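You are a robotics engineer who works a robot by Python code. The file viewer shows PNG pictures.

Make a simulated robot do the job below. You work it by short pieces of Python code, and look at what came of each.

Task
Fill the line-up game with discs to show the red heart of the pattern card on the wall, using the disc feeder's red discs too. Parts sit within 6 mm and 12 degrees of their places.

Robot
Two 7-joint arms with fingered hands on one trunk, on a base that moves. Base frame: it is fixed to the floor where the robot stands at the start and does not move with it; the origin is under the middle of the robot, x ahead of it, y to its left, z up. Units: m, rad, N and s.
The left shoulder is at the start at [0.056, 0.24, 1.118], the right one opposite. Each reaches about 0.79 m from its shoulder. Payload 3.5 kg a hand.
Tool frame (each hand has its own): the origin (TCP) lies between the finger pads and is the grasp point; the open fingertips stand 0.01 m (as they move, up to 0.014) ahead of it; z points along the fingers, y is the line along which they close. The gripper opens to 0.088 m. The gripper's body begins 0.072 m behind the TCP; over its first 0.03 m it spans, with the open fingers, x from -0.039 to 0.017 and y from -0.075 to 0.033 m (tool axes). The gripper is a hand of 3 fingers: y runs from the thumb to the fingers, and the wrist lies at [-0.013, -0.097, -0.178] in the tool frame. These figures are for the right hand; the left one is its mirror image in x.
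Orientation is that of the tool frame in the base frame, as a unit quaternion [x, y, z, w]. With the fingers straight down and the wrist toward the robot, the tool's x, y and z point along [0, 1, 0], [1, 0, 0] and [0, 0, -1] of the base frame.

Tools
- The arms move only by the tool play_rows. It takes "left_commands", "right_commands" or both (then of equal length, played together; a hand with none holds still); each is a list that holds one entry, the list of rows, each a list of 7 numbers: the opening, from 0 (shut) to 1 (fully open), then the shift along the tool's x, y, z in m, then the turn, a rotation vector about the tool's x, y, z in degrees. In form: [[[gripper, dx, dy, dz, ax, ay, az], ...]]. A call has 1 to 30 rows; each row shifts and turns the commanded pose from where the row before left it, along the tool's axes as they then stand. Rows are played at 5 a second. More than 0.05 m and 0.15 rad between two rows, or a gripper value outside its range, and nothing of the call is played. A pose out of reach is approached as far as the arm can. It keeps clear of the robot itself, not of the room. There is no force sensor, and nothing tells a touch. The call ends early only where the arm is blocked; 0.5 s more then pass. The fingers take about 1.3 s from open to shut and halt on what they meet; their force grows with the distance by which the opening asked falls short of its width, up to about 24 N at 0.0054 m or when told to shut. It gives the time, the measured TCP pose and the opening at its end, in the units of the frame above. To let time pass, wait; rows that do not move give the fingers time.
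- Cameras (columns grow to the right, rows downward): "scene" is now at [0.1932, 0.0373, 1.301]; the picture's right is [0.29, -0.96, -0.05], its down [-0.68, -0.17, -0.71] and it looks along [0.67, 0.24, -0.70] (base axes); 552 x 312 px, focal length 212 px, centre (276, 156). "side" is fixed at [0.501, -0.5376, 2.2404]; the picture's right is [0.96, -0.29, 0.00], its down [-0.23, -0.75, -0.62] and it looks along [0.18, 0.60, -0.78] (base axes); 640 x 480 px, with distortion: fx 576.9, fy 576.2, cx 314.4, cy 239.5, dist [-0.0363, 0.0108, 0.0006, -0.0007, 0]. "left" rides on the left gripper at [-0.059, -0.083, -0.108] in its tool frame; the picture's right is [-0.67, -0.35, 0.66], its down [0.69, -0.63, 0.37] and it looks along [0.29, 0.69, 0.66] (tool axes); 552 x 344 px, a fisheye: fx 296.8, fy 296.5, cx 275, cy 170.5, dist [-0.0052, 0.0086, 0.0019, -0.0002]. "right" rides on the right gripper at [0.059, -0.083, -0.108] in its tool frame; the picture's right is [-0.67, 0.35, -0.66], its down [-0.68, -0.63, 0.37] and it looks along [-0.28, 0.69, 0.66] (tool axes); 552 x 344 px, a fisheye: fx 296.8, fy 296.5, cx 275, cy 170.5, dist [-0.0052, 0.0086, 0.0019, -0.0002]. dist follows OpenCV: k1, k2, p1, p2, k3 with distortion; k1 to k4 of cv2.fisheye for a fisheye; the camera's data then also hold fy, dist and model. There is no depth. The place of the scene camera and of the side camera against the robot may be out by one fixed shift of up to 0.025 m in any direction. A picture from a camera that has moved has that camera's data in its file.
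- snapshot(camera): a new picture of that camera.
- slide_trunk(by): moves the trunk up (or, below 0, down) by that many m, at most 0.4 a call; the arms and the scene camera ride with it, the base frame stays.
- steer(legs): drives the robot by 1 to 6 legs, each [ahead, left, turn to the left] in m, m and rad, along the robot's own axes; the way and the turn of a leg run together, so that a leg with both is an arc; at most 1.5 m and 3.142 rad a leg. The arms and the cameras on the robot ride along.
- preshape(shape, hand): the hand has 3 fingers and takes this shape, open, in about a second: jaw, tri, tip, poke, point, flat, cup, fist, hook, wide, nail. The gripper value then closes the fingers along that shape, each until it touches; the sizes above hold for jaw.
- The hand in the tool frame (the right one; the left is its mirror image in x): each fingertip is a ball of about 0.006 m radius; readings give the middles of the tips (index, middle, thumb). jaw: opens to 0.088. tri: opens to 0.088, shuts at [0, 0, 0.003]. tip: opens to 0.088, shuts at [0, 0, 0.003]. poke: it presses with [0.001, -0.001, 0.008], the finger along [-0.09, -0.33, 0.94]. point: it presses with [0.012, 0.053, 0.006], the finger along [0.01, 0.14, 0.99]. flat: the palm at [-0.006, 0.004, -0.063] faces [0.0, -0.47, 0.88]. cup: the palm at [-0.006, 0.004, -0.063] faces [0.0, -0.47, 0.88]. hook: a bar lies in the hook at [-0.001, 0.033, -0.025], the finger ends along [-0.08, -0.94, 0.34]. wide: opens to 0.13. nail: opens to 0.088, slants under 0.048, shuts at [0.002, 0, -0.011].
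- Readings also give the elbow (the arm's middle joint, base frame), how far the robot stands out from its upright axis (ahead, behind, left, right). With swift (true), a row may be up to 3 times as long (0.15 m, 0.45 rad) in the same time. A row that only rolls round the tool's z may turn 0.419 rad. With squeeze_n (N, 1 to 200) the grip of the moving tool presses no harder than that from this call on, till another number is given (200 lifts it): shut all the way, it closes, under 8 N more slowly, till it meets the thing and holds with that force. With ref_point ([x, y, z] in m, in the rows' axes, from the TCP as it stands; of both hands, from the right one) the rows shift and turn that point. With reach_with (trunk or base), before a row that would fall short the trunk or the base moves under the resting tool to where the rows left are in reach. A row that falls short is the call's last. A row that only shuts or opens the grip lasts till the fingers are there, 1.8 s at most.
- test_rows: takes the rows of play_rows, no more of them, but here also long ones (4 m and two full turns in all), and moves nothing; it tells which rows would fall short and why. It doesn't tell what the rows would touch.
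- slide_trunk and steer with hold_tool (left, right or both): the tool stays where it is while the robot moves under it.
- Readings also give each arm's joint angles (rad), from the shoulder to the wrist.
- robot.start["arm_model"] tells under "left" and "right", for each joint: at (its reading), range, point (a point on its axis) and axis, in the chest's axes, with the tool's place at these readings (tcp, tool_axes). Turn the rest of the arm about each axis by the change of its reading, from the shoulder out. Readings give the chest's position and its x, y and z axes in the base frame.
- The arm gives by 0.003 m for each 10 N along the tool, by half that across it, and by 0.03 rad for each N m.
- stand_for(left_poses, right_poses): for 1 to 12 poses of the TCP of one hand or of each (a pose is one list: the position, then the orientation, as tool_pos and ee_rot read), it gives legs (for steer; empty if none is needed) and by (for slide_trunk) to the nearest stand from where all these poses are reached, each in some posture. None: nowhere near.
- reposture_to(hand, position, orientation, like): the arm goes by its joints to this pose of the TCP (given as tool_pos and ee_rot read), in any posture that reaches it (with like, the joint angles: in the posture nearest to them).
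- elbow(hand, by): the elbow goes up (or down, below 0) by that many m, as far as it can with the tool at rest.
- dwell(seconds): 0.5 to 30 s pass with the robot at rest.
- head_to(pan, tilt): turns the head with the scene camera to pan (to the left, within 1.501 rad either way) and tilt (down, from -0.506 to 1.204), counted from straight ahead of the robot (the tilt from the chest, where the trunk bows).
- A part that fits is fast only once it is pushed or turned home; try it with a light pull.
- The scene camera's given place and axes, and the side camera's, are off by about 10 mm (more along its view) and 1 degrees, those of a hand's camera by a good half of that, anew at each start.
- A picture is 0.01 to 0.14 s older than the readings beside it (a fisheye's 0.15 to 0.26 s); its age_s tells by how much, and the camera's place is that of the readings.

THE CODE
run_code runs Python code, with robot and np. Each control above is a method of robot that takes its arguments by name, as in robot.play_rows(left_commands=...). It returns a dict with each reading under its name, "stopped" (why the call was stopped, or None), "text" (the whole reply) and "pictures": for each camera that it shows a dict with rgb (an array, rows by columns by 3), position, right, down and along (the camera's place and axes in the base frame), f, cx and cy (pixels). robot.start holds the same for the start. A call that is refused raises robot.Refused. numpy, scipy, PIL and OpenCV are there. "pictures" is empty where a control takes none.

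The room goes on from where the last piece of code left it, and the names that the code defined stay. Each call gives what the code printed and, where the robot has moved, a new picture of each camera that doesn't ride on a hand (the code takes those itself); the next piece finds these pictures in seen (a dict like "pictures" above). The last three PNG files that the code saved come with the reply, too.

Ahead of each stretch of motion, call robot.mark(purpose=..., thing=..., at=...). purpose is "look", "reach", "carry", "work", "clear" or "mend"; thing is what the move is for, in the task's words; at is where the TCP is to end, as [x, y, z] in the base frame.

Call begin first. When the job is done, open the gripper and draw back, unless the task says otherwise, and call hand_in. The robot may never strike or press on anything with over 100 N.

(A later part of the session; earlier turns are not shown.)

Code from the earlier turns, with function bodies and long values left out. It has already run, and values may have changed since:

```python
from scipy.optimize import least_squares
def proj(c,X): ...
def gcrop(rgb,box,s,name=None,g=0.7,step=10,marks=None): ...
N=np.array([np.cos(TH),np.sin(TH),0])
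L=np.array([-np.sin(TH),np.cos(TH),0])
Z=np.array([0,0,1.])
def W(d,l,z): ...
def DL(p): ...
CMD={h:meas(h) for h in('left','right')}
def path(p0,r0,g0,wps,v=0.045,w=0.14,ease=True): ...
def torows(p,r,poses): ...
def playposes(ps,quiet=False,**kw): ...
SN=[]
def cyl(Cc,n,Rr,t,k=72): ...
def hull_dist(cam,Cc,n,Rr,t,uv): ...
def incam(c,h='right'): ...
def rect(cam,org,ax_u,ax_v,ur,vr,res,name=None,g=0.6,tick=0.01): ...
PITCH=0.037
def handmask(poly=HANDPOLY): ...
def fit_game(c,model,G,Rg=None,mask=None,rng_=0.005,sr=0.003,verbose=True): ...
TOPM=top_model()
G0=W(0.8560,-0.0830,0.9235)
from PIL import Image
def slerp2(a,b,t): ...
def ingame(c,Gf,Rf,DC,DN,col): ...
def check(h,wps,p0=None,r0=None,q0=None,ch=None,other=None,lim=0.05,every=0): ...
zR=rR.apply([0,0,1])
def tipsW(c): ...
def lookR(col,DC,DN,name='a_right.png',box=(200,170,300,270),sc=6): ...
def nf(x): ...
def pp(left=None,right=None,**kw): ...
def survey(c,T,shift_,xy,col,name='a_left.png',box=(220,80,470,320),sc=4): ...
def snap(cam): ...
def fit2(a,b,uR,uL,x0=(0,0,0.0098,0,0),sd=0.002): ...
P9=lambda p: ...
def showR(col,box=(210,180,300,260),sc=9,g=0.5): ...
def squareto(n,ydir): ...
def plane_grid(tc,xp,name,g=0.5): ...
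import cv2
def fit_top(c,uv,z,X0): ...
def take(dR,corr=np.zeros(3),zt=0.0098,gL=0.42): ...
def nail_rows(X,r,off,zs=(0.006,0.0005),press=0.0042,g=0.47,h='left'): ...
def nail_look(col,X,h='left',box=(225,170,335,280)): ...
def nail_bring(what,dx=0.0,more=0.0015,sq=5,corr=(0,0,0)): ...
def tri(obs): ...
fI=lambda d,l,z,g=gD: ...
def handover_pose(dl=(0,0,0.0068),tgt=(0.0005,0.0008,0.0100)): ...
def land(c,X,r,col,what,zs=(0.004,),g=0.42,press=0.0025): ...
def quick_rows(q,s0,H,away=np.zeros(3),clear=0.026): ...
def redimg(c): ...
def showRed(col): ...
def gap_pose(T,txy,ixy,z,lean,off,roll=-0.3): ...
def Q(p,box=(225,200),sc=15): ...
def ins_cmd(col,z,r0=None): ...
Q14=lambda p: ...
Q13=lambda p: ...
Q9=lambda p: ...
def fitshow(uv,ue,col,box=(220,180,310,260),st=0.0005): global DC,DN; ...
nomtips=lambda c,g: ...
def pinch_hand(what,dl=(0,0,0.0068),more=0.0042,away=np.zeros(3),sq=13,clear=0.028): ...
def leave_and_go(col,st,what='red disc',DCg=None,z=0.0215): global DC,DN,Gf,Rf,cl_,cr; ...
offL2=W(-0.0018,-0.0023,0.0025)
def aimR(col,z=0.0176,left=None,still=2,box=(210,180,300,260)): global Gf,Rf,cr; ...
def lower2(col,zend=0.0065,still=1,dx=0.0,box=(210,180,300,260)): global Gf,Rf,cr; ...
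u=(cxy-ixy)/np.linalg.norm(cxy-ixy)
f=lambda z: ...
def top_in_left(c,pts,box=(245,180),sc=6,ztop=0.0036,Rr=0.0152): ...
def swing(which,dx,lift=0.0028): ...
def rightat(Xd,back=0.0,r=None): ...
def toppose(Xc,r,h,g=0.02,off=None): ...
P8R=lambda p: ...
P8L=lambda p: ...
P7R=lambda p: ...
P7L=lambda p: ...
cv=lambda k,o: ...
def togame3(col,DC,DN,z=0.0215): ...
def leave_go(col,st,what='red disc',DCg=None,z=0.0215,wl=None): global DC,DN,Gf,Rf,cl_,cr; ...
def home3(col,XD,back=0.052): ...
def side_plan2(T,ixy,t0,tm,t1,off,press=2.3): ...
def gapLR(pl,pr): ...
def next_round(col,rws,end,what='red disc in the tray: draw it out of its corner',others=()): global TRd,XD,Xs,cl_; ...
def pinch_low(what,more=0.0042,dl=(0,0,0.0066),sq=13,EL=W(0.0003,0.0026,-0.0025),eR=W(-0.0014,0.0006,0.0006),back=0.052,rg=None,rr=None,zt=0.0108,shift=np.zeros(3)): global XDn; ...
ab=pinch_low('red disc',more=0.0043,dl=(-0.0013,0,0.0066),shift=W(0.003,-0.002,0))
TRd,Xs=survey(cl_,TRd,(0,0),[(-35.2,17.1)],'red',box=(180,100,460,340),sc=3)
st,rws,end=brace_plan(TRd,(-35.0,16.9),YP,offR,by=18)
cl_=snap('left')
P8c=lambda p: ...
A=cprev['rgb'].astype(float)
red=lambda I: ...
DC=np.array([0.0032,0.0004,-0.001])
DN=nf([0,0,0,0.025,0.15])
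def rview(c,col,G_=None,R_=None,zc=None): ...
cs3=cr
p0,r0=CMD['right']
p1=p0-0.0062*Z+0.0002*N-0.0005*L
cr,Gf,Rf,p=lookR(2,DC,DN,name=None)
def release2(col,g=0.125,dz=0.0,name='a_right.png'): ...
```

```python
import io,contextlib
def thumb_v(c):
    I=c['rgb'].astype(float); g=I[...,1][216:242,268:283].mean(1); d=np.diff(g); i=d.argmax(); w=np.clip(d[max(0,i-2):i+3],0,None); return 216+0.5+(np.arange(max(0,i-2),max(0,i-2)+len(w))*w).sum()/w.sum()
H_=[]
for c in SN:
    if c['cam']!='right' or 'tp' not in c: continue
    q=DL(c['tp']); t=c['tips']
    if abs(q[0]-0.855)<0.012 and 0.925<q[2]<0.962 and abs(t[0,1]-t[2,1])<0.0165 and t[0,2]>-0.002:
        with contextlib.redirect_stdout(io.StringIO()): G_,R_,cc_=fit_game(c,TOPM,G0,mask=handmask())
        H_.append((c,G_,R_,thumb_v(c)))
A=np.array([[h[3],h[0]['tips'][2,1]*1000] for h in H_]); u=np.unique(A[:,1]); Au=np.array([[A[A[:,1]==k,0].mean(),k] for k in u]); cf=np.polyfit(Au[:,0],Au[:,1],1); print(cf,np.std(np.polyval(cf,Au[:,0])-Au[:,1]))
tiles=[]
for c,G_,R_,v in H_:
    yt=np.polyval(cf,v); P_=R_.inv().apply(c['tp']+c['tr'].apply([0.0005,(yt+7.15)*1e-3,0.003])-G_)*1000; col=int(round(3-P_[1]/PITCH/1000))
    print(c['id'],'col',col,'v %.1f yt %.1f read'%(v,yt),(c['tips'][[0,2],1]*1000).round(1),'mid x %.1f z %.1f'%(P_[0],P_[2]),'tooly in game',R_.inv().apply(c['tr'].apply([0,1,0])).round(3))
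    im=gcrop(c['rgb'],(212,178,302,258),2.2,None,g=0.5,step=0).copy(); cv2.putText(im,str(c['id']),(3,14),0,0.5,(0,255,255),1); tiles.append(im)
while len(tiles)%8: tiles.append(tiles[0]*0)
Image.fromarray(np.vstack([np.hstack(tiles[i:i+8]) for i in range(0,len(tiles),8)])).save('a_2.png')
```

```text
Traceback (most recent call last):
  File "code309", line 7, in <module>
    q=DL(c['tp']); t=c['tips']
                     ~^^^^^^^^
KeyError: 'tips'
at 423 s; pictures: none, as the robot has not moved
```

```python
H_=[]
for c in SN:
    if c['cam']!='right' or 'tips' not in c: continue
    q=DL(c['tp']); t=c['tips']
    if abs(q[0]-0.855)<0.012 and 0.925<q[2]<0.962 and abs(t[0,1]-t[2,1])<0.0158 and t[0,2]>-0.002:
        with contextlib.redirect_stdout(io.StringIO()): G_,R_,cc_=fit_game(c,TOPM,G0,mask=handmask())
        H_.append((c,G_,R_,thumb_v(c)))
A=np.array([[h[3],h[0]['tips'][2,1]*1000] for h in H_]); u=np.unique(A[:,1]); Au=np.array([[A[A[:,1]==k,0].mean(),k] for k in u]); cf=np.polyfit(Au[:,0],Au[:,1],1); print(cf,np.std(np.polyval(cf,Au[:,0])-Au[:,1]))
tiles=[]
for c,G_,R_,v in H_:
    yt=np.polyval(cf,v); P_=R_.inv().apply(c['tp']+c['tr'].apply([0.0005,(yt+7.15)*1e-3,0.003])-G_)*1000; col=int(round(3-P_[1]/PITCH/1000))
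    print(c['id'],'col',col,'v %.1f yt %.1f read'%(v,yt),(c['tips'][[0,2],1]*1000).round(1),'mid x %.1f z %.1f'%(P_[0],P_[2]),'tooly',R_.inv().apply(c['tr'].apply([0,1,0])).round(3))
    im=gcrop(c['rgb'],(212,178,302,258),2.2,None,g=0.5,step=0).copy(); cv2.putText(im,str(c['id']),(3,14),0,0.5,(0,255,255),1); tiles.append(im)
while len(tiles)%8: tiles.append(tiles[0]*0)
Image.fromarray(np.vstack([np.hstack(tiles[i:i+8]) for i in range(0,len(tiles),8)])).save('a_2.png')
```

```text
[-0.2513 50.1721] 1.899998872596534
28 col 3 v 227.4 yt -7.0 read [ 3.3 -6.8] mid x 1.7 z 12.1 tooly [ 0.995 -0.079  0.066]
29 col 3 v 227.4 yt -7.0 read [ 3.3 -6.8] mid x 1.7 z 12.0 tooly [ 0.995 -0.079  0.066]
32 col 3 v 227.1 yt -6.9 read [ 3.3 -6.8] mid x -0.7 z 14.8 tooly [ 0.995 -0.079  0.066]
33 col 3 v 227.0 yt -6.9 read [ 3.3 -6.8] mid x -1.3 z 8.3 tooly [ 0.995 -0.079  0.066]
67 col 5 v 226.0 yt -6.6 read [ 7.1 -7.3] mid x -1.9 z 35.6 tooly [ 1.     0.004 -0.003]
69 col 5 v 225.6 yt -6.5 read [ 3.1 -4.2] mid x 2.6 z 11.8 tooly [ 0.994 -0.028  0.103]
71 col 5 v 225.4 yt -6.5 read [ 3.1 -4.2] mid x 0.2 z 12.0 tooly [ 0.994 -0.026  0.103]
73 col 5 v 224.7 yt -6.3 read [ 3.1 -3.9] mid x 0.7 z 7.7 tooly [ 0.994 -0.026  0.103]
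92 col 5 v 230.7 yt -7.8 read [ 5.3 -6.9] mid x 2.5 z 31.3 tooly [ 0.995 -0.1   -0.006]
94 col 5 v 231.2 yt -7.9 read [ 5.3 -6.9] mid x -0.2 z 27.6 tooly [0.996 0.038 0.083]
96 col 5 v 233.7 yt -8.6 read [ 5.3 -9. ] mid x -2.7 z 16.4 tooly [0.996 0.046 0.08 ]
104 col 4 v 233.2 yt -8.4 read [  3.8 -10. ] mid x -0.9 z 31.8 tooly [ 0.998 -0.011  0.06 ]
106 col 4 v 233.7 yt -8.5 read [  4.3 -10. ] mid x 1.0 z 24.0 tooly [ 0.999 -0.02   0.031]
108 col 4 v 233.6 yt -8.5 read [  4.3 -10. ] mid x 2.1 z 12.7 tooly [ 0.999 -0.025  0.021]
125 col 5 v 231.8 yt -8.1 read [  4.  -10.8] mid x -0.5 z 27.8 tooly [ 0.998 -0.014  0.057]
127 col 5 v 231.8 yt -8.1 read [  4.  -10.8] mid x 2.2 z 24.7 tooly [ 0.999 -0.008  0.048]
129 col 5 v 231.9 yt -8.1 read [  4.  -10.8] mid x 2.0 z 14.7 tooly [ 0.999 -0.008  0.048]
130 col 5 v 231.9 yt -8.1 read [  4.  -10.8] mid x 2.0 z 12.4 tooly [ 0.999 -0.008  0.048]
140 col 1 v 231.0 yt -7.9 read [ 6.  -8.2] mid x 2.1 z 31.6 tooly [ 0.998 -0.013  0.054]
142 col 1 v 231.0 yt -7.9 read [ 7.2 -7.8] mid x -0.7 z 23.3 tooly [ 0.981 -0.014  0.191]
143 col 1 v 231.3 yt -8.0 read [ 3.5 -5.8] mid x -3.1 z 13.1 tooly [ 0.987 -0.081  0.142]
144 col 1 v 227.4 yt -7.0 read [ 3.5 -5.1] mid x -1.9 z 13.8 tooly [ 0.987 -0.08   0.142]
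145 col 1 v 225.5 yt -6.5 read [ 3.5 -4.4] mid x 3.5 z 16.5 tooly [ 0.975 -0.224  0.004]
146 col 1 v 225.5 yt -6.5 read [ 3.5 -4.4] mid x 3.5 z 16.4 tooly [ 0.974 -0.224  0.004]
148 col 1 v 225.4 yt -6.5 read [ 3.5 -4.4] mid x 0.7 z 14.4 tooly [ 0.974 -0.226  0.005]
149 col 1 v 225.4 yt -6.5 read [ 3.5 -4.4] mid x 1.1 z 14.6 tooly [ 0.998 -0.056  0.039]
150 col 1 v 225.5 yt -6.5 read [ 3.5 -4.4] mid x 0.6 z 9.3 tooly [ 0.998 -0.051  0.039]
165 col 1 v 233.6 yt -8.5 read [ 4.6 -9.5] mid x -1.2 z 27.9 tooly [ 0.998 -0.012  0.058]
167 col 1 v 233.6 yt -8.5 read [ 4.6 -9.5] mid x 0.4 z 24.0 tooly [ 0.999 -0.02   0.037]
168 col 1 v 233.6 yt -8.5 read [ 4.6 -9.5] mid x 0.7 z 16.1 tooly [ 0.999 -0.021  0.036]
175 col 2 v 233.2 yt -8.4 read [ 4.4 -9.9] mid x -1.6 z 24.8 tooly [ 0.998 -0.013  0.059]
177 col 2 v 217.3 yt -4.4 read [  2.9 -10.6] mid x 6.2 z 26.1 tooly [ 0.997 -0.075 -0.006]
178 col 2 v 217.3 yt -4.4 read [  2.9 -10.6] mid x 6.0 z 15.2 tooly [ 0.997 -0.075 -0.016]
192 col 4 v 228.2 yt -7.2 read [ 6.8 -7.1] mid x -1.7 z 29.3 tooly [ 0.997 -0.017  0.078]
194 col 4 v 228.3 yt -7.2 read [ 6.8 -7.1] mid x 0.4 z 25.3 tooly [ 0.994 -0.105  0.028]
195 col 4 v 224.0 yt -6.1 read [ 4.5 -3. ] mid x 1.5 z 14.1 tooly [ 0.994 -0.105  0.027]
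196 col 4 v 223.0 yt -5.9 read [ 4.2 -3. ] mid x -1.3 z 14.6 tooly [0.997 0.05  0.061]
197 col 4 v 223.0 yt -5.9 read [ 3.9 -3. ] mid x -2.0 z 14.6 tooly [ 0.999 -0.028  0.04 ]
198 col 4 v 222.6 yt -5.8 read [ 5.6 -3. ] mid x -0.5 z 13.4 tooly [ 0.999 -0.026  0.041]
199 col 4 v 222.6 yt -5.8 read [ 5.6 -3. ] mid x -0.0 z 14.1 tooly [ 0.999 -0.027  0.041]
200 col 4 v 222.6 yt -5.8 read [ 3.9 -3. ] mid x 0.4 z 9.4 tooly [ 0.999 -0.025  0.041]
207 col 3 v 226.8 yt -6.8 read [ 7.4 -7. ] mid x -1.3 z 30.2 tooly [ 0.997 -0.044  0.06 ]
209 col 3 v 227.3 yt -6.9 read [ 7.6 -7.2] mid x -0.4 z 25.7 tooly [ 0.997 -0.053  0.05 ]
210 col 3 v 227.3 yt -7.0 read [ 7.6 -7.2] mid x -1.2 z 13.2 tooly [ 0.997 -0.053  0.05 ]
236 col 1 v 228.0 yt -7.1 read [ 8.1 -7. ] mid x -0.9 z 31.4 tooly [ 0.997 -0.044  0.059]
238 col 1 v 227.9 yt -7.1 read [ 8.1 -7. ] mid x -1.4 z 27.3 tooly [ 0.996 -0.028  0.08 ]
239 col 1 v 227.9 yt -7.1 read [ 8.1 -7. ] mid x -1.8 z 15.1 tooly [ 0.997 -0.028  0.078]
245 col 5 v 233.1 yt -8.4 read [ 5.1 -9.2] mid x -2.0 z 31.2 tooly [ 0.997 -0.042  0.061]
247 col 5 v 233.1 yt -8.4 read [ 5.1 -9.2] mid x -0.3 z 26.9 tooly [ 0.996 -0.061  0.058]
249 col 5 v 233.1 yt -8.4 read [ 5.1 -9.2] mid x 0.4 z 15.8 tooly [ 0.996 -0.061  0.058]
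255 col 2 v 228.8 yt -7.3 read [ 6.3 -8. ] mid x -3.6 z 32.2 tooly [ 0.997 -0.043  0.062]
257 col 2 v 228.8 yt -7.3 read [ 6.3 -8. ] mid x -0.6 z 25.6 tooly [ 0.997 -0.053  0.06 ]
259 col 2 v 225.0 yt -6.4 read [ 3.2 -5.2] mid x 0.5 z 11.9 tooly [ 0.997 -0.058  0.058]
260 col 2 v 224.9 yt -6.4 read [ 3.2 -5.2] mid x 1.9 z 14.6 tooly [ 0.997 -0.058  0.058]
261 col 2 v 224.8 yt -6.3 read [ 3.2 -5.2] mid x 1.4 z 11.9 tooly [ 0.996 -0.059  0.06 ]
262 col 2 v 225.0 yt -6.4 read [ 3.2 -5.2] mid x -1.0 z 13.8 tooly [ 0.997 -0.058  0.06 ]
263 col 2 v 224.9 yt -6.3 read [ 3.2 -5.2] mid x -0.4 z 8.3 tooly [ 0.997 -0.058  0.06 ]
at 423 s; pictures: a_2.png
```

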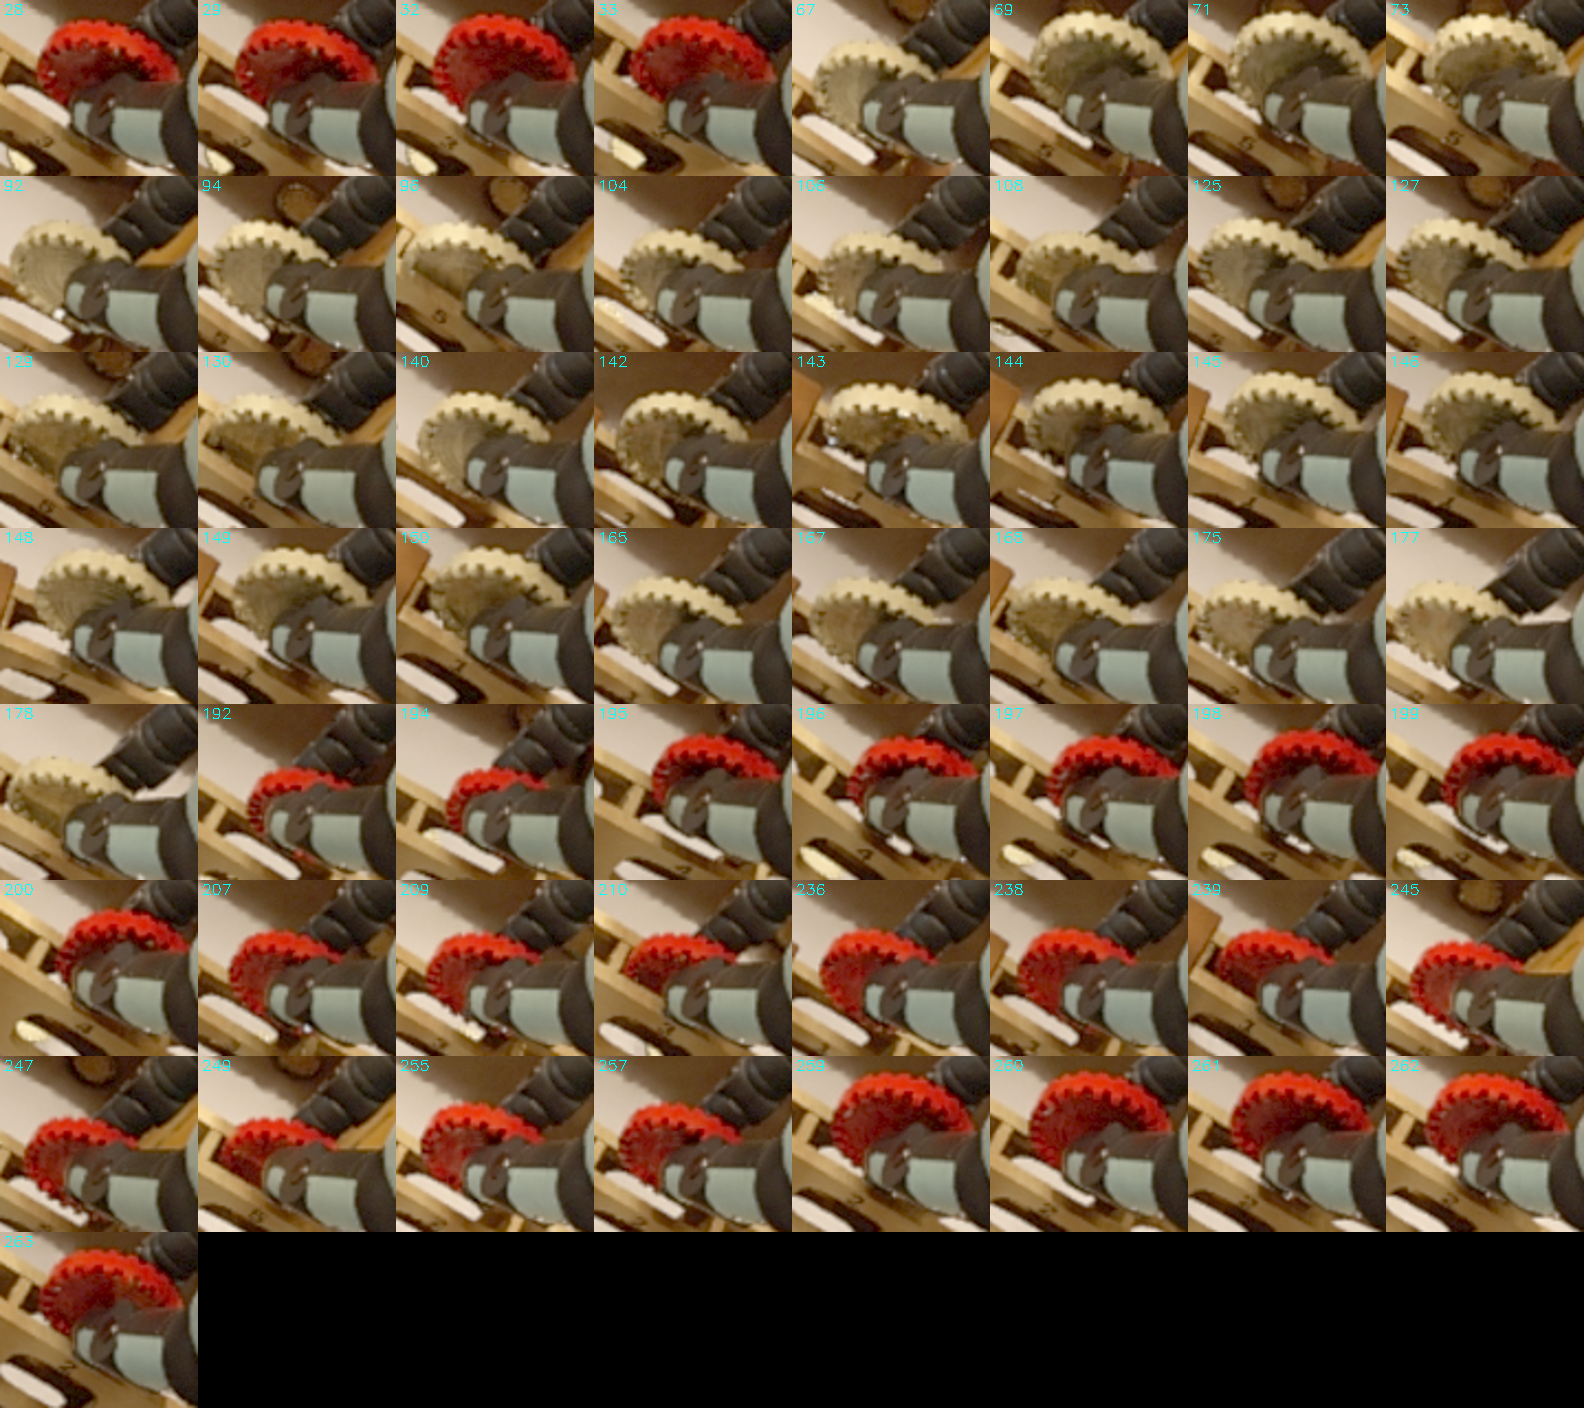

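```python
next_round(2,rws[:-1],(-36.2,-1.0),others=[(36.7,-18.5)])
```

```text
9 16
left n 17 t 430.5 dlz [0.5325 0.2566 0.7663] err mm [ 0.6  1.  -1.9] deg [0.09 0.13 0.03] open 0.0361 j [ 0.54  0.58 -1.27  1.99  0.49 -1.72  1.98]
right n 17 t 430.5 dlz [0.5274 0.1963 0.831 ] err mm [-2.2 -0.  -0. ] deg [ 0.24 -0.02  0.21] open 0.0237 j [ 0.28  0.58 -0.86  1.93  1.12 -0.91  2.56]
tray moved [[-1.2, 0.6, 0.0]] -0.2 70
discs [[-37.0, 0.7], [38.4, -19.8]] [30, 15] index, thumb [[-37.4, -24.4, 22.0], [-34.6, 24.3, 23.2]] tray at [0.5304 0.2926 0.7405] 107.7
at 431 s; pictures: scene, side, a_left.png
```

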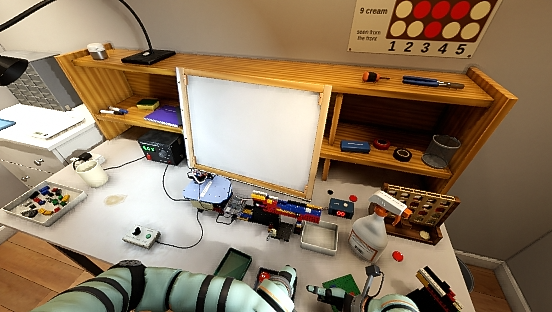

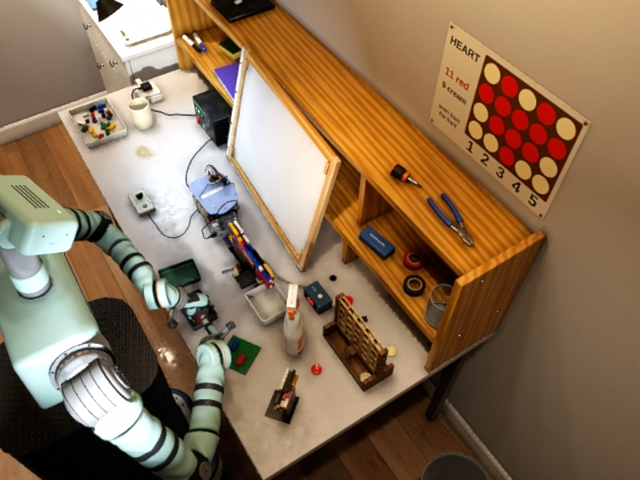

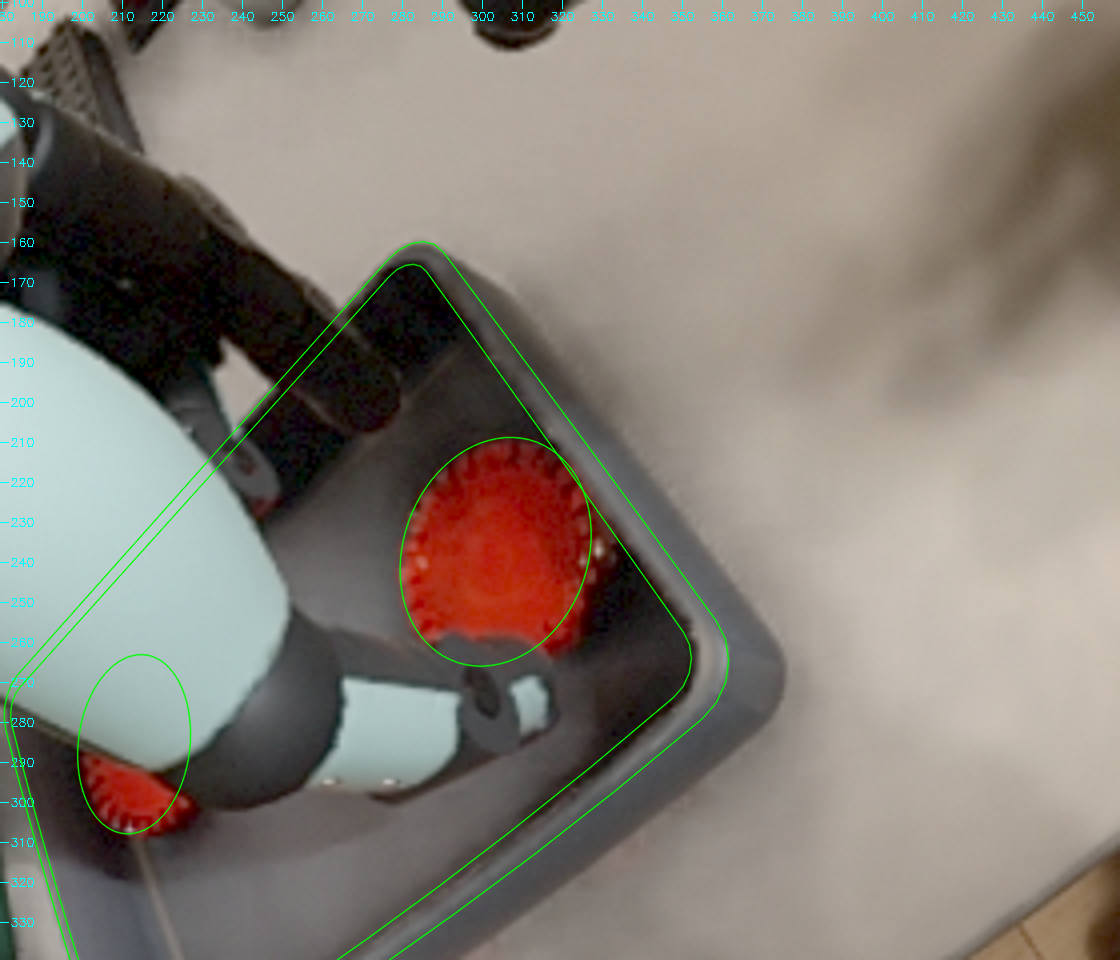

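```python
rP=CMD['left'][1]
x,more=land(cl_,Xs[0]-0.0002*TRd[1],rP,'red','red disc',zs=(0.0095,0.003),g=0.41); print(more)
```

```text
left n 5 t 431.6 dlz [0.5329 0.2561 0.7543] err mm [2.1 1.6 0.9] deg [-0.3  -0.   -0.06] open 0.0361 j [ 0.53  0.57 -1.29  1.95  0.45 -1.68  1.98]
disc in left tool [-0.7 -0.2] 25 tips [[-0.2, 24.1, 3.2], [-0.1, -24.8, 2.8]]
blocked mm 2.1
0.004702468335091593
at 432 s; pictures: scene, side, a_left.png
```

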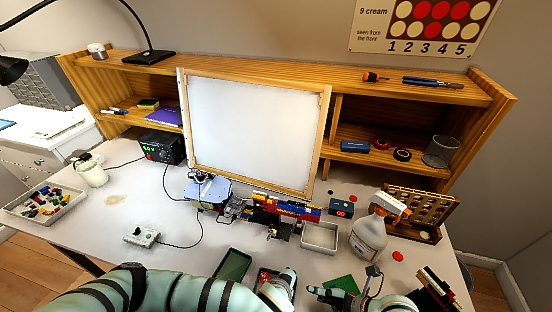

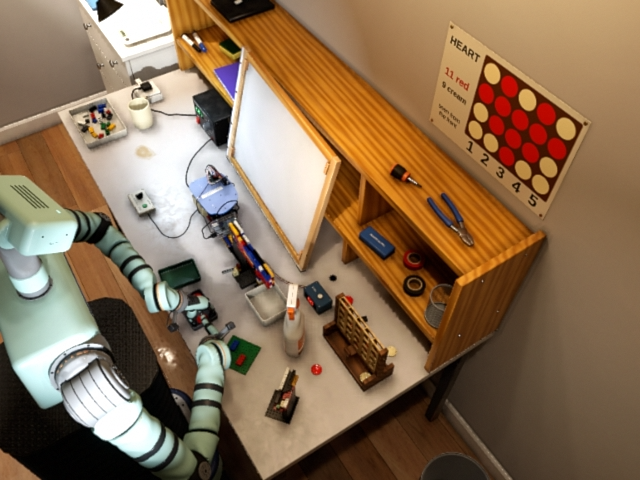

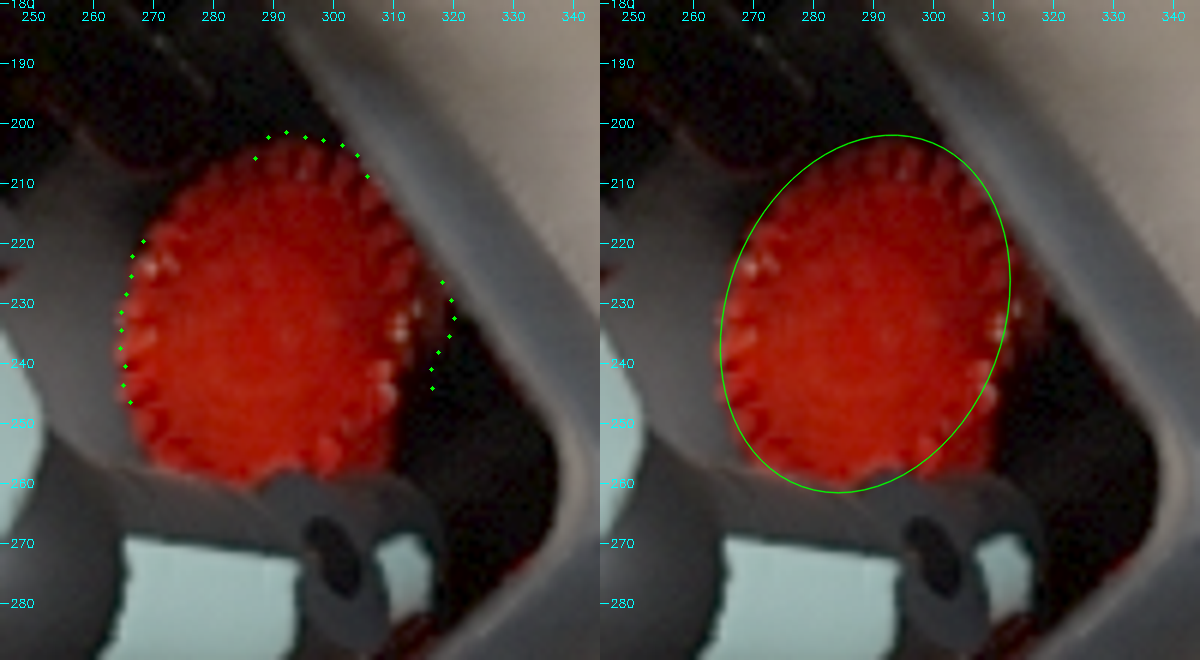

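```python
ab=pinch_low('red disc',more=0.0044,dl=(-0.0006,0,0.0066),shift=W(0.002,0.004,0),zt=0.0123)
```

```text
lift [ 1.7  8.8 85.2] ang 0.282 rows 5
pinch tips [[0.0008, 0.0216, 0.0034], [-0.0006, -0.0203, 0.0022]]
pressed tips [[0.0001, 0.0191, 0.0034], [0.0004, -0.0223, 0.0021]] held up 3.9
left n 5 t 436.1 dlz [0.5334 0.2638 0.832 ] err mm [ 0.9  0.4 -2.2] deg [ 0.21  0.24 -0.02] open 0.0277 j [ 0.51  0.7  -1.31  2.22  0.22 -1.74  2.08]
right n 5 t 436.1 dlz [0.5338 0.2542 0.8268] err mm [-0.6  2.2  0.3] deg [ 0.22 -0.01  0.05] open 0.0032 j [ 0.32  0.4  -0.89  1.82  1.01 -0.95  2.64]
took 3.1 right tips [[0.0005, 0.0048, 0.004], [-0.0005, -0.0083, 0.0027]] gap 13.1
left tips [[0.0006, 0.0213, 0.0036], [0.0, -0.0225, 0.0026]] left-borne disc in right tool [0.6 0.6 8.4]
at 436 s; pictures: scene, side, a_2.png
```

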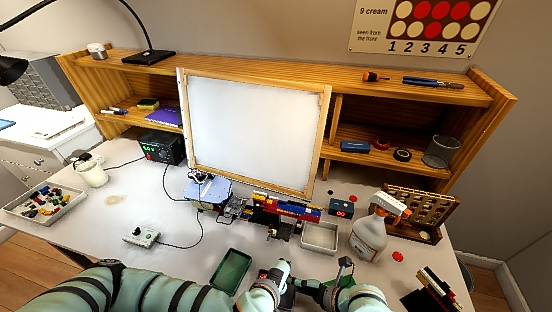

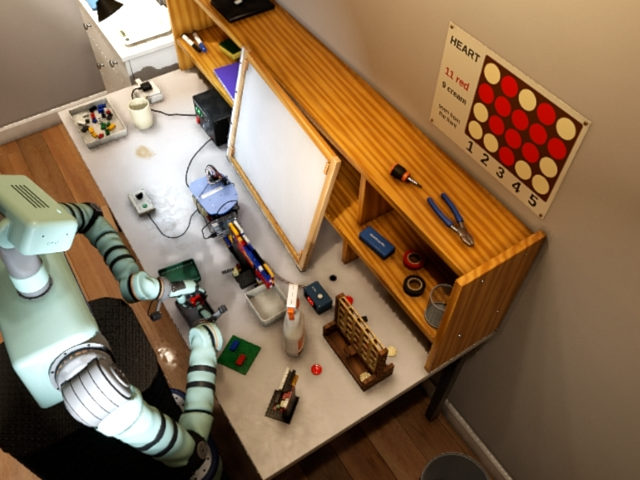

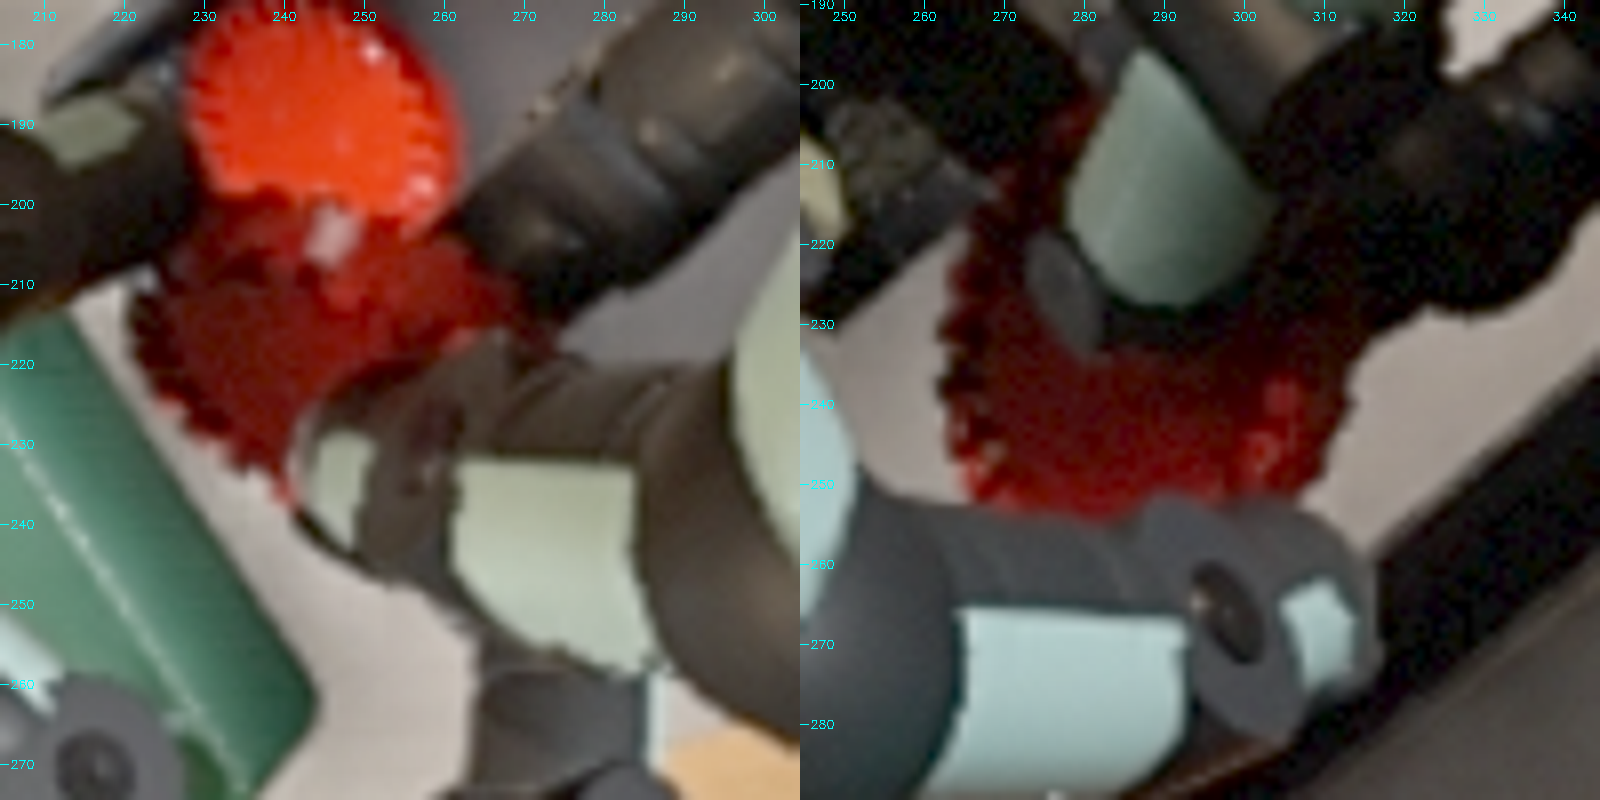

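```python
x=fit2(*ab,P8R([(126,330),(135,385),(175,430),(235,470),(290,510),(215,195),(280,188),(350,205),(450,235),(520,290),(560,345)]),P8L([(1092,90),(1050,120),(985,195),(948,290),(938,380),(955,480),(1318,480),(1350,400),(1365,340)]),x0=(0,0,0.010,0,0))
def thumb_y(c): return (-7.1-0.56*(thumb_v(c)-228.0))*1e-3
print(thumb_y(ab[0]))
st,rws=side_plan2(TRd,(38,-31.2),(38,-12.8),(37.5,-3),(37,6.8),offL2)
pL,rL_=CMD['left']; wl=[(pL+0.03*zR+0.002*Z,rL_,0.46),(st[0]+0.04*Z,slerp2(rL_,st[1],0.9),st[2],0.03),(st[0]+0.005*Z,st[1],st[2],0.025)]
DC=x[:3].copy(); pl=path(*CMD['left'],0.46,wl); pr=path(*CMD['right'],0,togame3(4,DC,DN)); print(gapLR(pl,pr)); q=check('right',togame3(4,DC,DN)); print(robot.test_rows(left_commands=[torows(*CMD['left'],pl+rws)])['text'])
```

```text
in right tool [ 1.5 -1.2  9.8] [ 0.03  1.   -0.08] hand offset [ 0.  -0.9  0. ] in left tool [-0.1  0.7  4.8] [-0.08  0.04  1.  ] [-0.3  1.   0.5 -0.7 -0.2 -0.1 -0.  -0.4  1.1  0.4 -1.   0.7 -0.1 -0.2 -0.4 -0.1  0.7  0.1 -0.4  0.1  0.  -0.2  0.   0.  -0.1]
-0.009813413654618467
[73, 107, 126, 157, 190, 224, 264, 307, 348, 381, 402, 426, 441, 446, 457, 461, 456]
right rows 17 ikerr 0.0000 end q [ 0.92  0.78 -0.53  1.09  1.29 -1.09  0.7 ] min|j6| 0.98 {'tower': (43, 3, 5), 'game': (19, 1, 16), 'table': (48, 3, 0), 'plate': (34, 3, 0)}
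every row is in reach
left fingertips at the last pose, as now bent (base frame): [[0.455, 0.467, 0.764], [0.429, 0.465, 0.808], [0.415, 0.453, 0.763]]
at 436 s; pictures: scene, side, a_2.png
```

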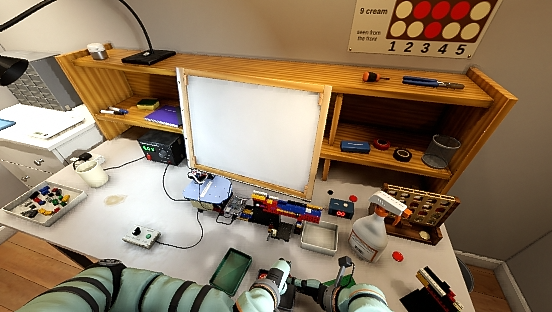

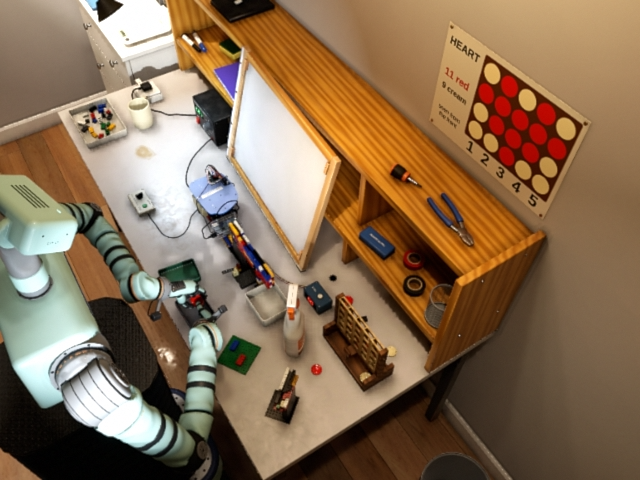

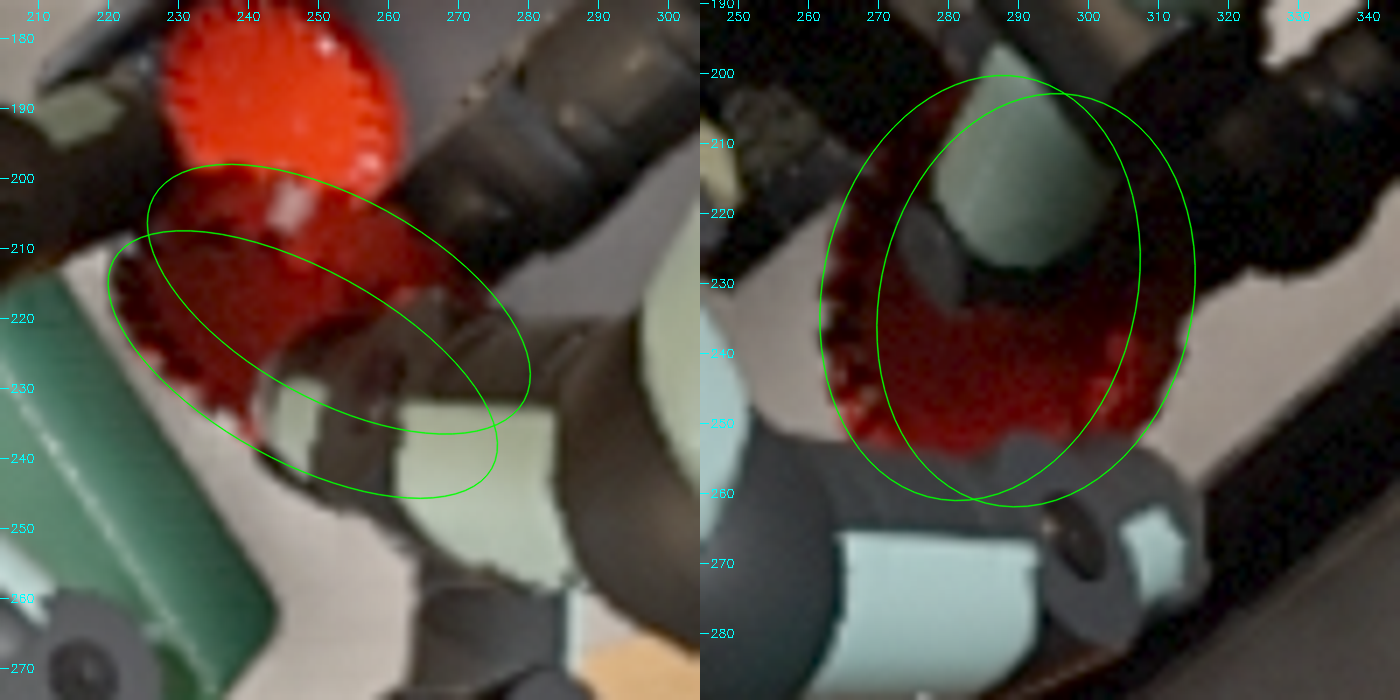

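```python
leave_go(4,None,DCg=[0.0012,-0.0016,0.0098],wl=wl)
TRd,Xs=survey(cl_,TRd,(0,0),[(37.5,-19)],'red',box=(180,100,460,340),sc=3); print(thumb_y(cr))
```

```text
left n 19 t 442.1 dlz [0.5496 0.3297 0.7747] err mm [ 0.5  0.7 -2.4] deg [-0.04  0.17 -0.  ] open 0.0071 j [ 0.51  0.81 -1.29  2.08  0.32 -1.6   2.06]
right n 19 t 442.1 dlz [ 0.8557 -0.1246  0.9537] err mm [-1.2 -0.8 -0.5] deg [0.03 0.35 0.05] open 0.0018 j [ 0.95  0.85 -0.64  1.12  1.37 -1.03  0.71]
game fit: off mm [ 0.7 -0.5 -1. ] rot deg [ 0.04 -0.   -0.18] n 281 rms 0.29
disc vs mouth mm [-1.5 -0.3 22. ] yaw,tilt deg [ 0.2 -0. ]
tips in game [[4.0, -2.3, 27.8], [-9.8, -3.7, 29.1]]
[[0.0009, 0.0044, 0.0041], [-0.0004, -0.0093, 0.0015]]
tray moved [[-0.5, -2.4, 0.0]] -0.3 65
discs [[37.2, -12.9]] [36] index, thumb [[35.8, -27.6, 31.8], [36.7, -8.2, 31.1]] tray at [0.5328 0.2922 0.7405] 107.4
-0.009565217391304342
at 442 s; pictures: scene, side, a_right.png, a_left.png
```

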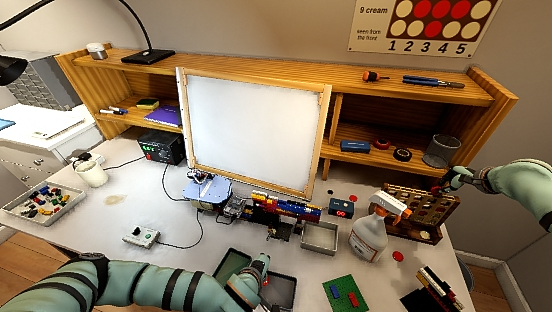

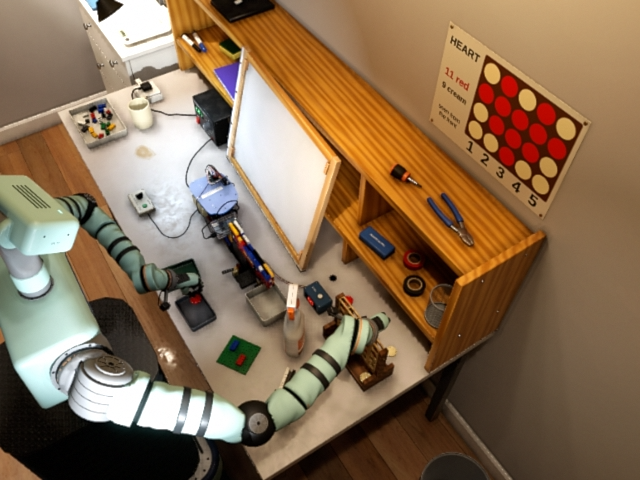

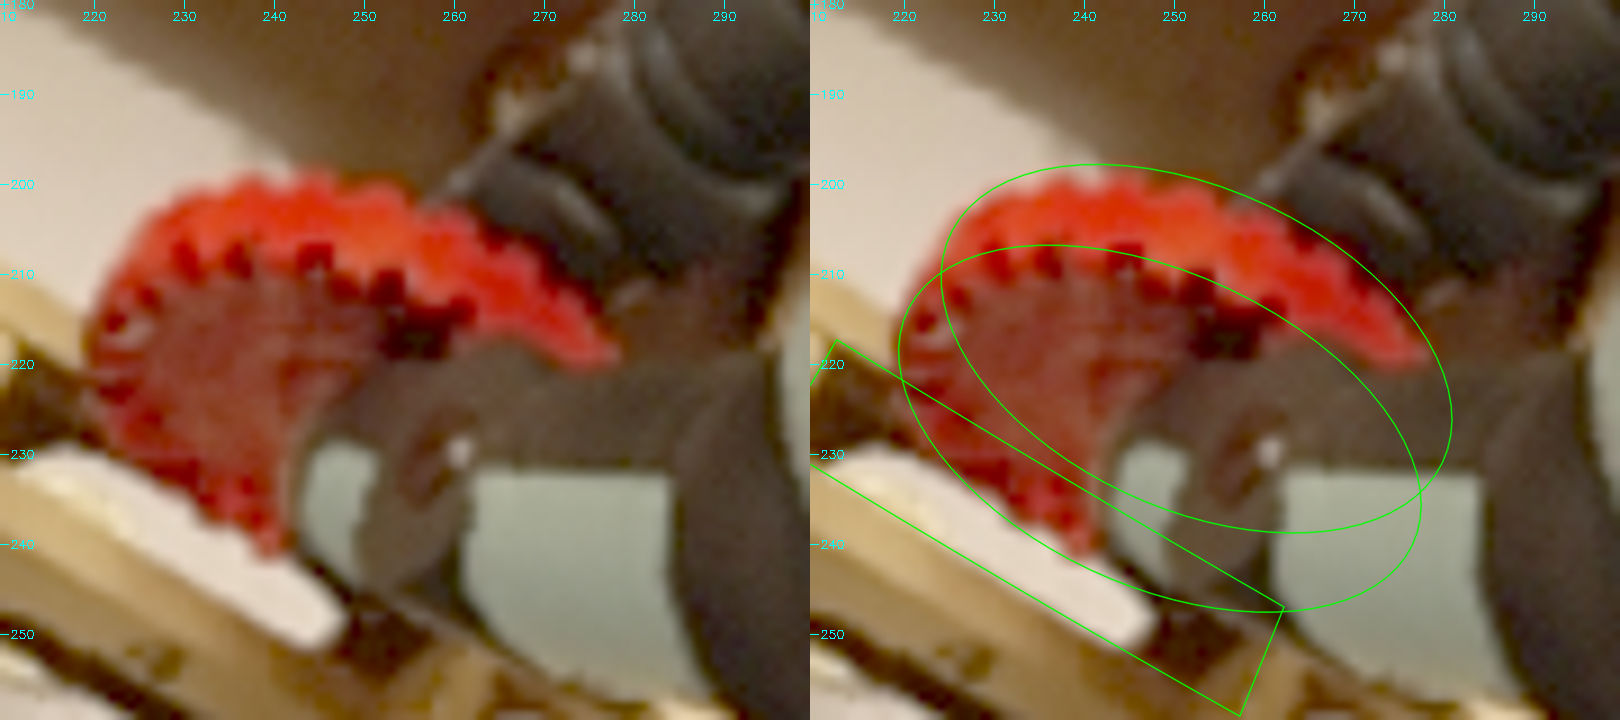

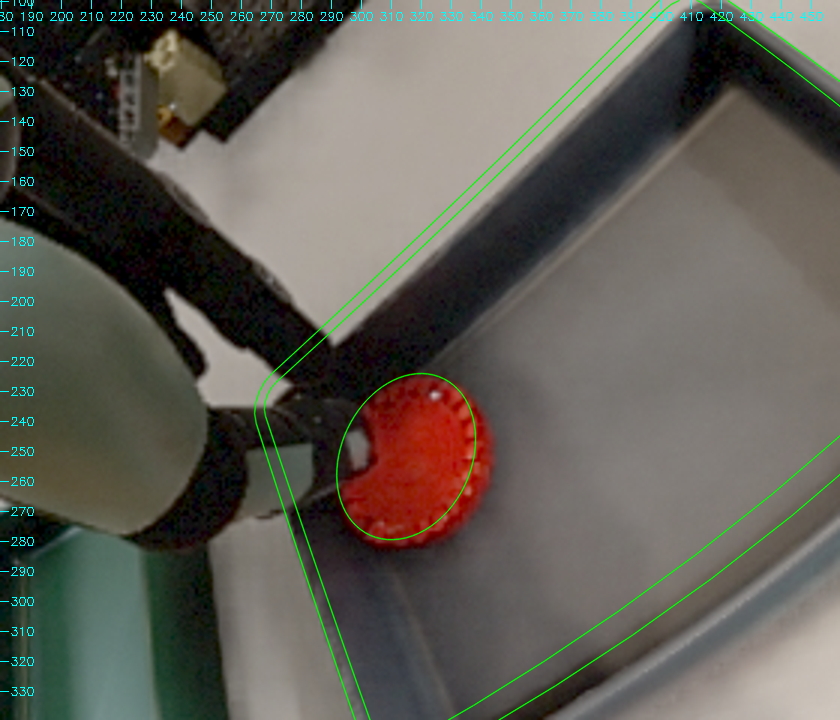

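```python
def fitshow2(uv,ue,col,box=(210,180,300,260),st=0.0003,Rv=0.0153):
    "as fitshow, with the thumb's place from the picture and the radius that my picks show"
    global DC,DN
    tc=incam(cr); yt=thumb_y(cr); ym=0.7*(yt+0.00715)+0.3*((cr['tips'][0,1]+cr['tips'][2,1])/2); m=np.array([0.0005,ym,0.003]); print('thumb y',round(yt*1000,1),'mid',round(ym*1000,1))
    for R_ in(0.0156,Rv):
        def f(x):
            n=nf(x); C=x[:3]; cs=[proj(tc,c_) for c_ in cyl(C,n,R_,0.0062)]; nr=max(cs,key=lambda a:a[:,1].mean()); nr=np.concatenate([np.linspace(nr[i],nr[i+1],8) for i in range(len(nr)-1)])
            return np.r_[hull_dist(tc,C,n,R_,0.0062,uv)/0.5,np.array([np.linalg.norm(nr-u,axis=1).min() for u in ue])/1.0,(C-m)@n/st]
        so=least_squares(f,np.r_[DC,DN[0],DN[2]],x_scale=[.001]*3+[.03,.03]); x=so.x; print(R_,(x[:3]*1000).round(1),nf(x).round(3),round(so.cost,1),(so.fun*0.5).round(1)); ingame(cr,Gf,Rf,x[:3],nf(x),col)
        cs=[Rf.inv().apply(cr['tp']+cr['tr'].apply(c_)-Gf)-[0,(3-col)*PITCH,0] for c_ in cyl(x[:3],nf(x),0.0156,0.0062)]; print('lowest points',[(c_[c_[:,2].argmin()]*1000).round(1) for c_ in cs])
    DC=x[:3].copy(); DN=nf(x); showR(col,box=box)
fitshow2(P9([(84,365),(90,320),(115,260),(150,215),(190,188),(255,172),(320,170),(390,185),(460,210),(520,245),(580,295),(618,355),(95,420),(140,470),(200,520),(265,560)]),P9([(145,272),(185,245),(238,238),(315,240),(388,265),(460,298)]),4)
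TRd,Xs=survey(cl_,TRd,(0,4),[(37.5,-17)],'red',box=(180,100,460,340),sc=3)
```

```text
thumb y -9.6 mid -2.4
0.0156 [ 1.8 -2.6  8.7] [0.038 0.997 0.061] 11.2 [-0.  -0.2  0.5 -0.2 -0.5 -0.6 -0.3 -0.3 -0.1 -0.1 -0.  -0.6  0.7 -0.2 -0.5 -0.5  0.4  0.4  0.6  1.   0.8  0.9  0.4]
disc vs mouth mm [-2.6  0.  23.2] yaw,tilt deg [0.5 0.6]
lowest points [array([0.6, 0.1, 7.6]), array([-5.6,  0. ,  7.6])]
0.0153 [ 2.1 -2.8  8.4] [0.045 0.996 0.076] 9.3 [-0.  -0.   0.5 -0.2 -0.5 -0.6 -0.3 -0.4 -0.1 -0.1  0.  -0.3  0.7 -0.3 -0.5 -0.3  0.3  0.4  0.6  0.9  0.7  0.8  0.2]
disc vs mouth mm [-2.8  0.3 23.5] yaw,tilt deg [ 1.1 -0.2]
lowest points [array([0.3, 0.4, 7.9]), array([-5.9,  0.3,  7.9])]
tips in game [[4.0, -2.3, 27.8], [-9.8, -3.7, 29.1]]
tray moved [[0.0, 2.3, 0.0]] 0.2 75
discs [[37.2, -19.3]] [35] index, thumb [[35.7, -34.0, 31.8], [36.6, -14.6, 31.1]] tray at [0.5266 0.292  0.7405] 107.7
at 442 s; pictures: a_right.png, a_left.png
```

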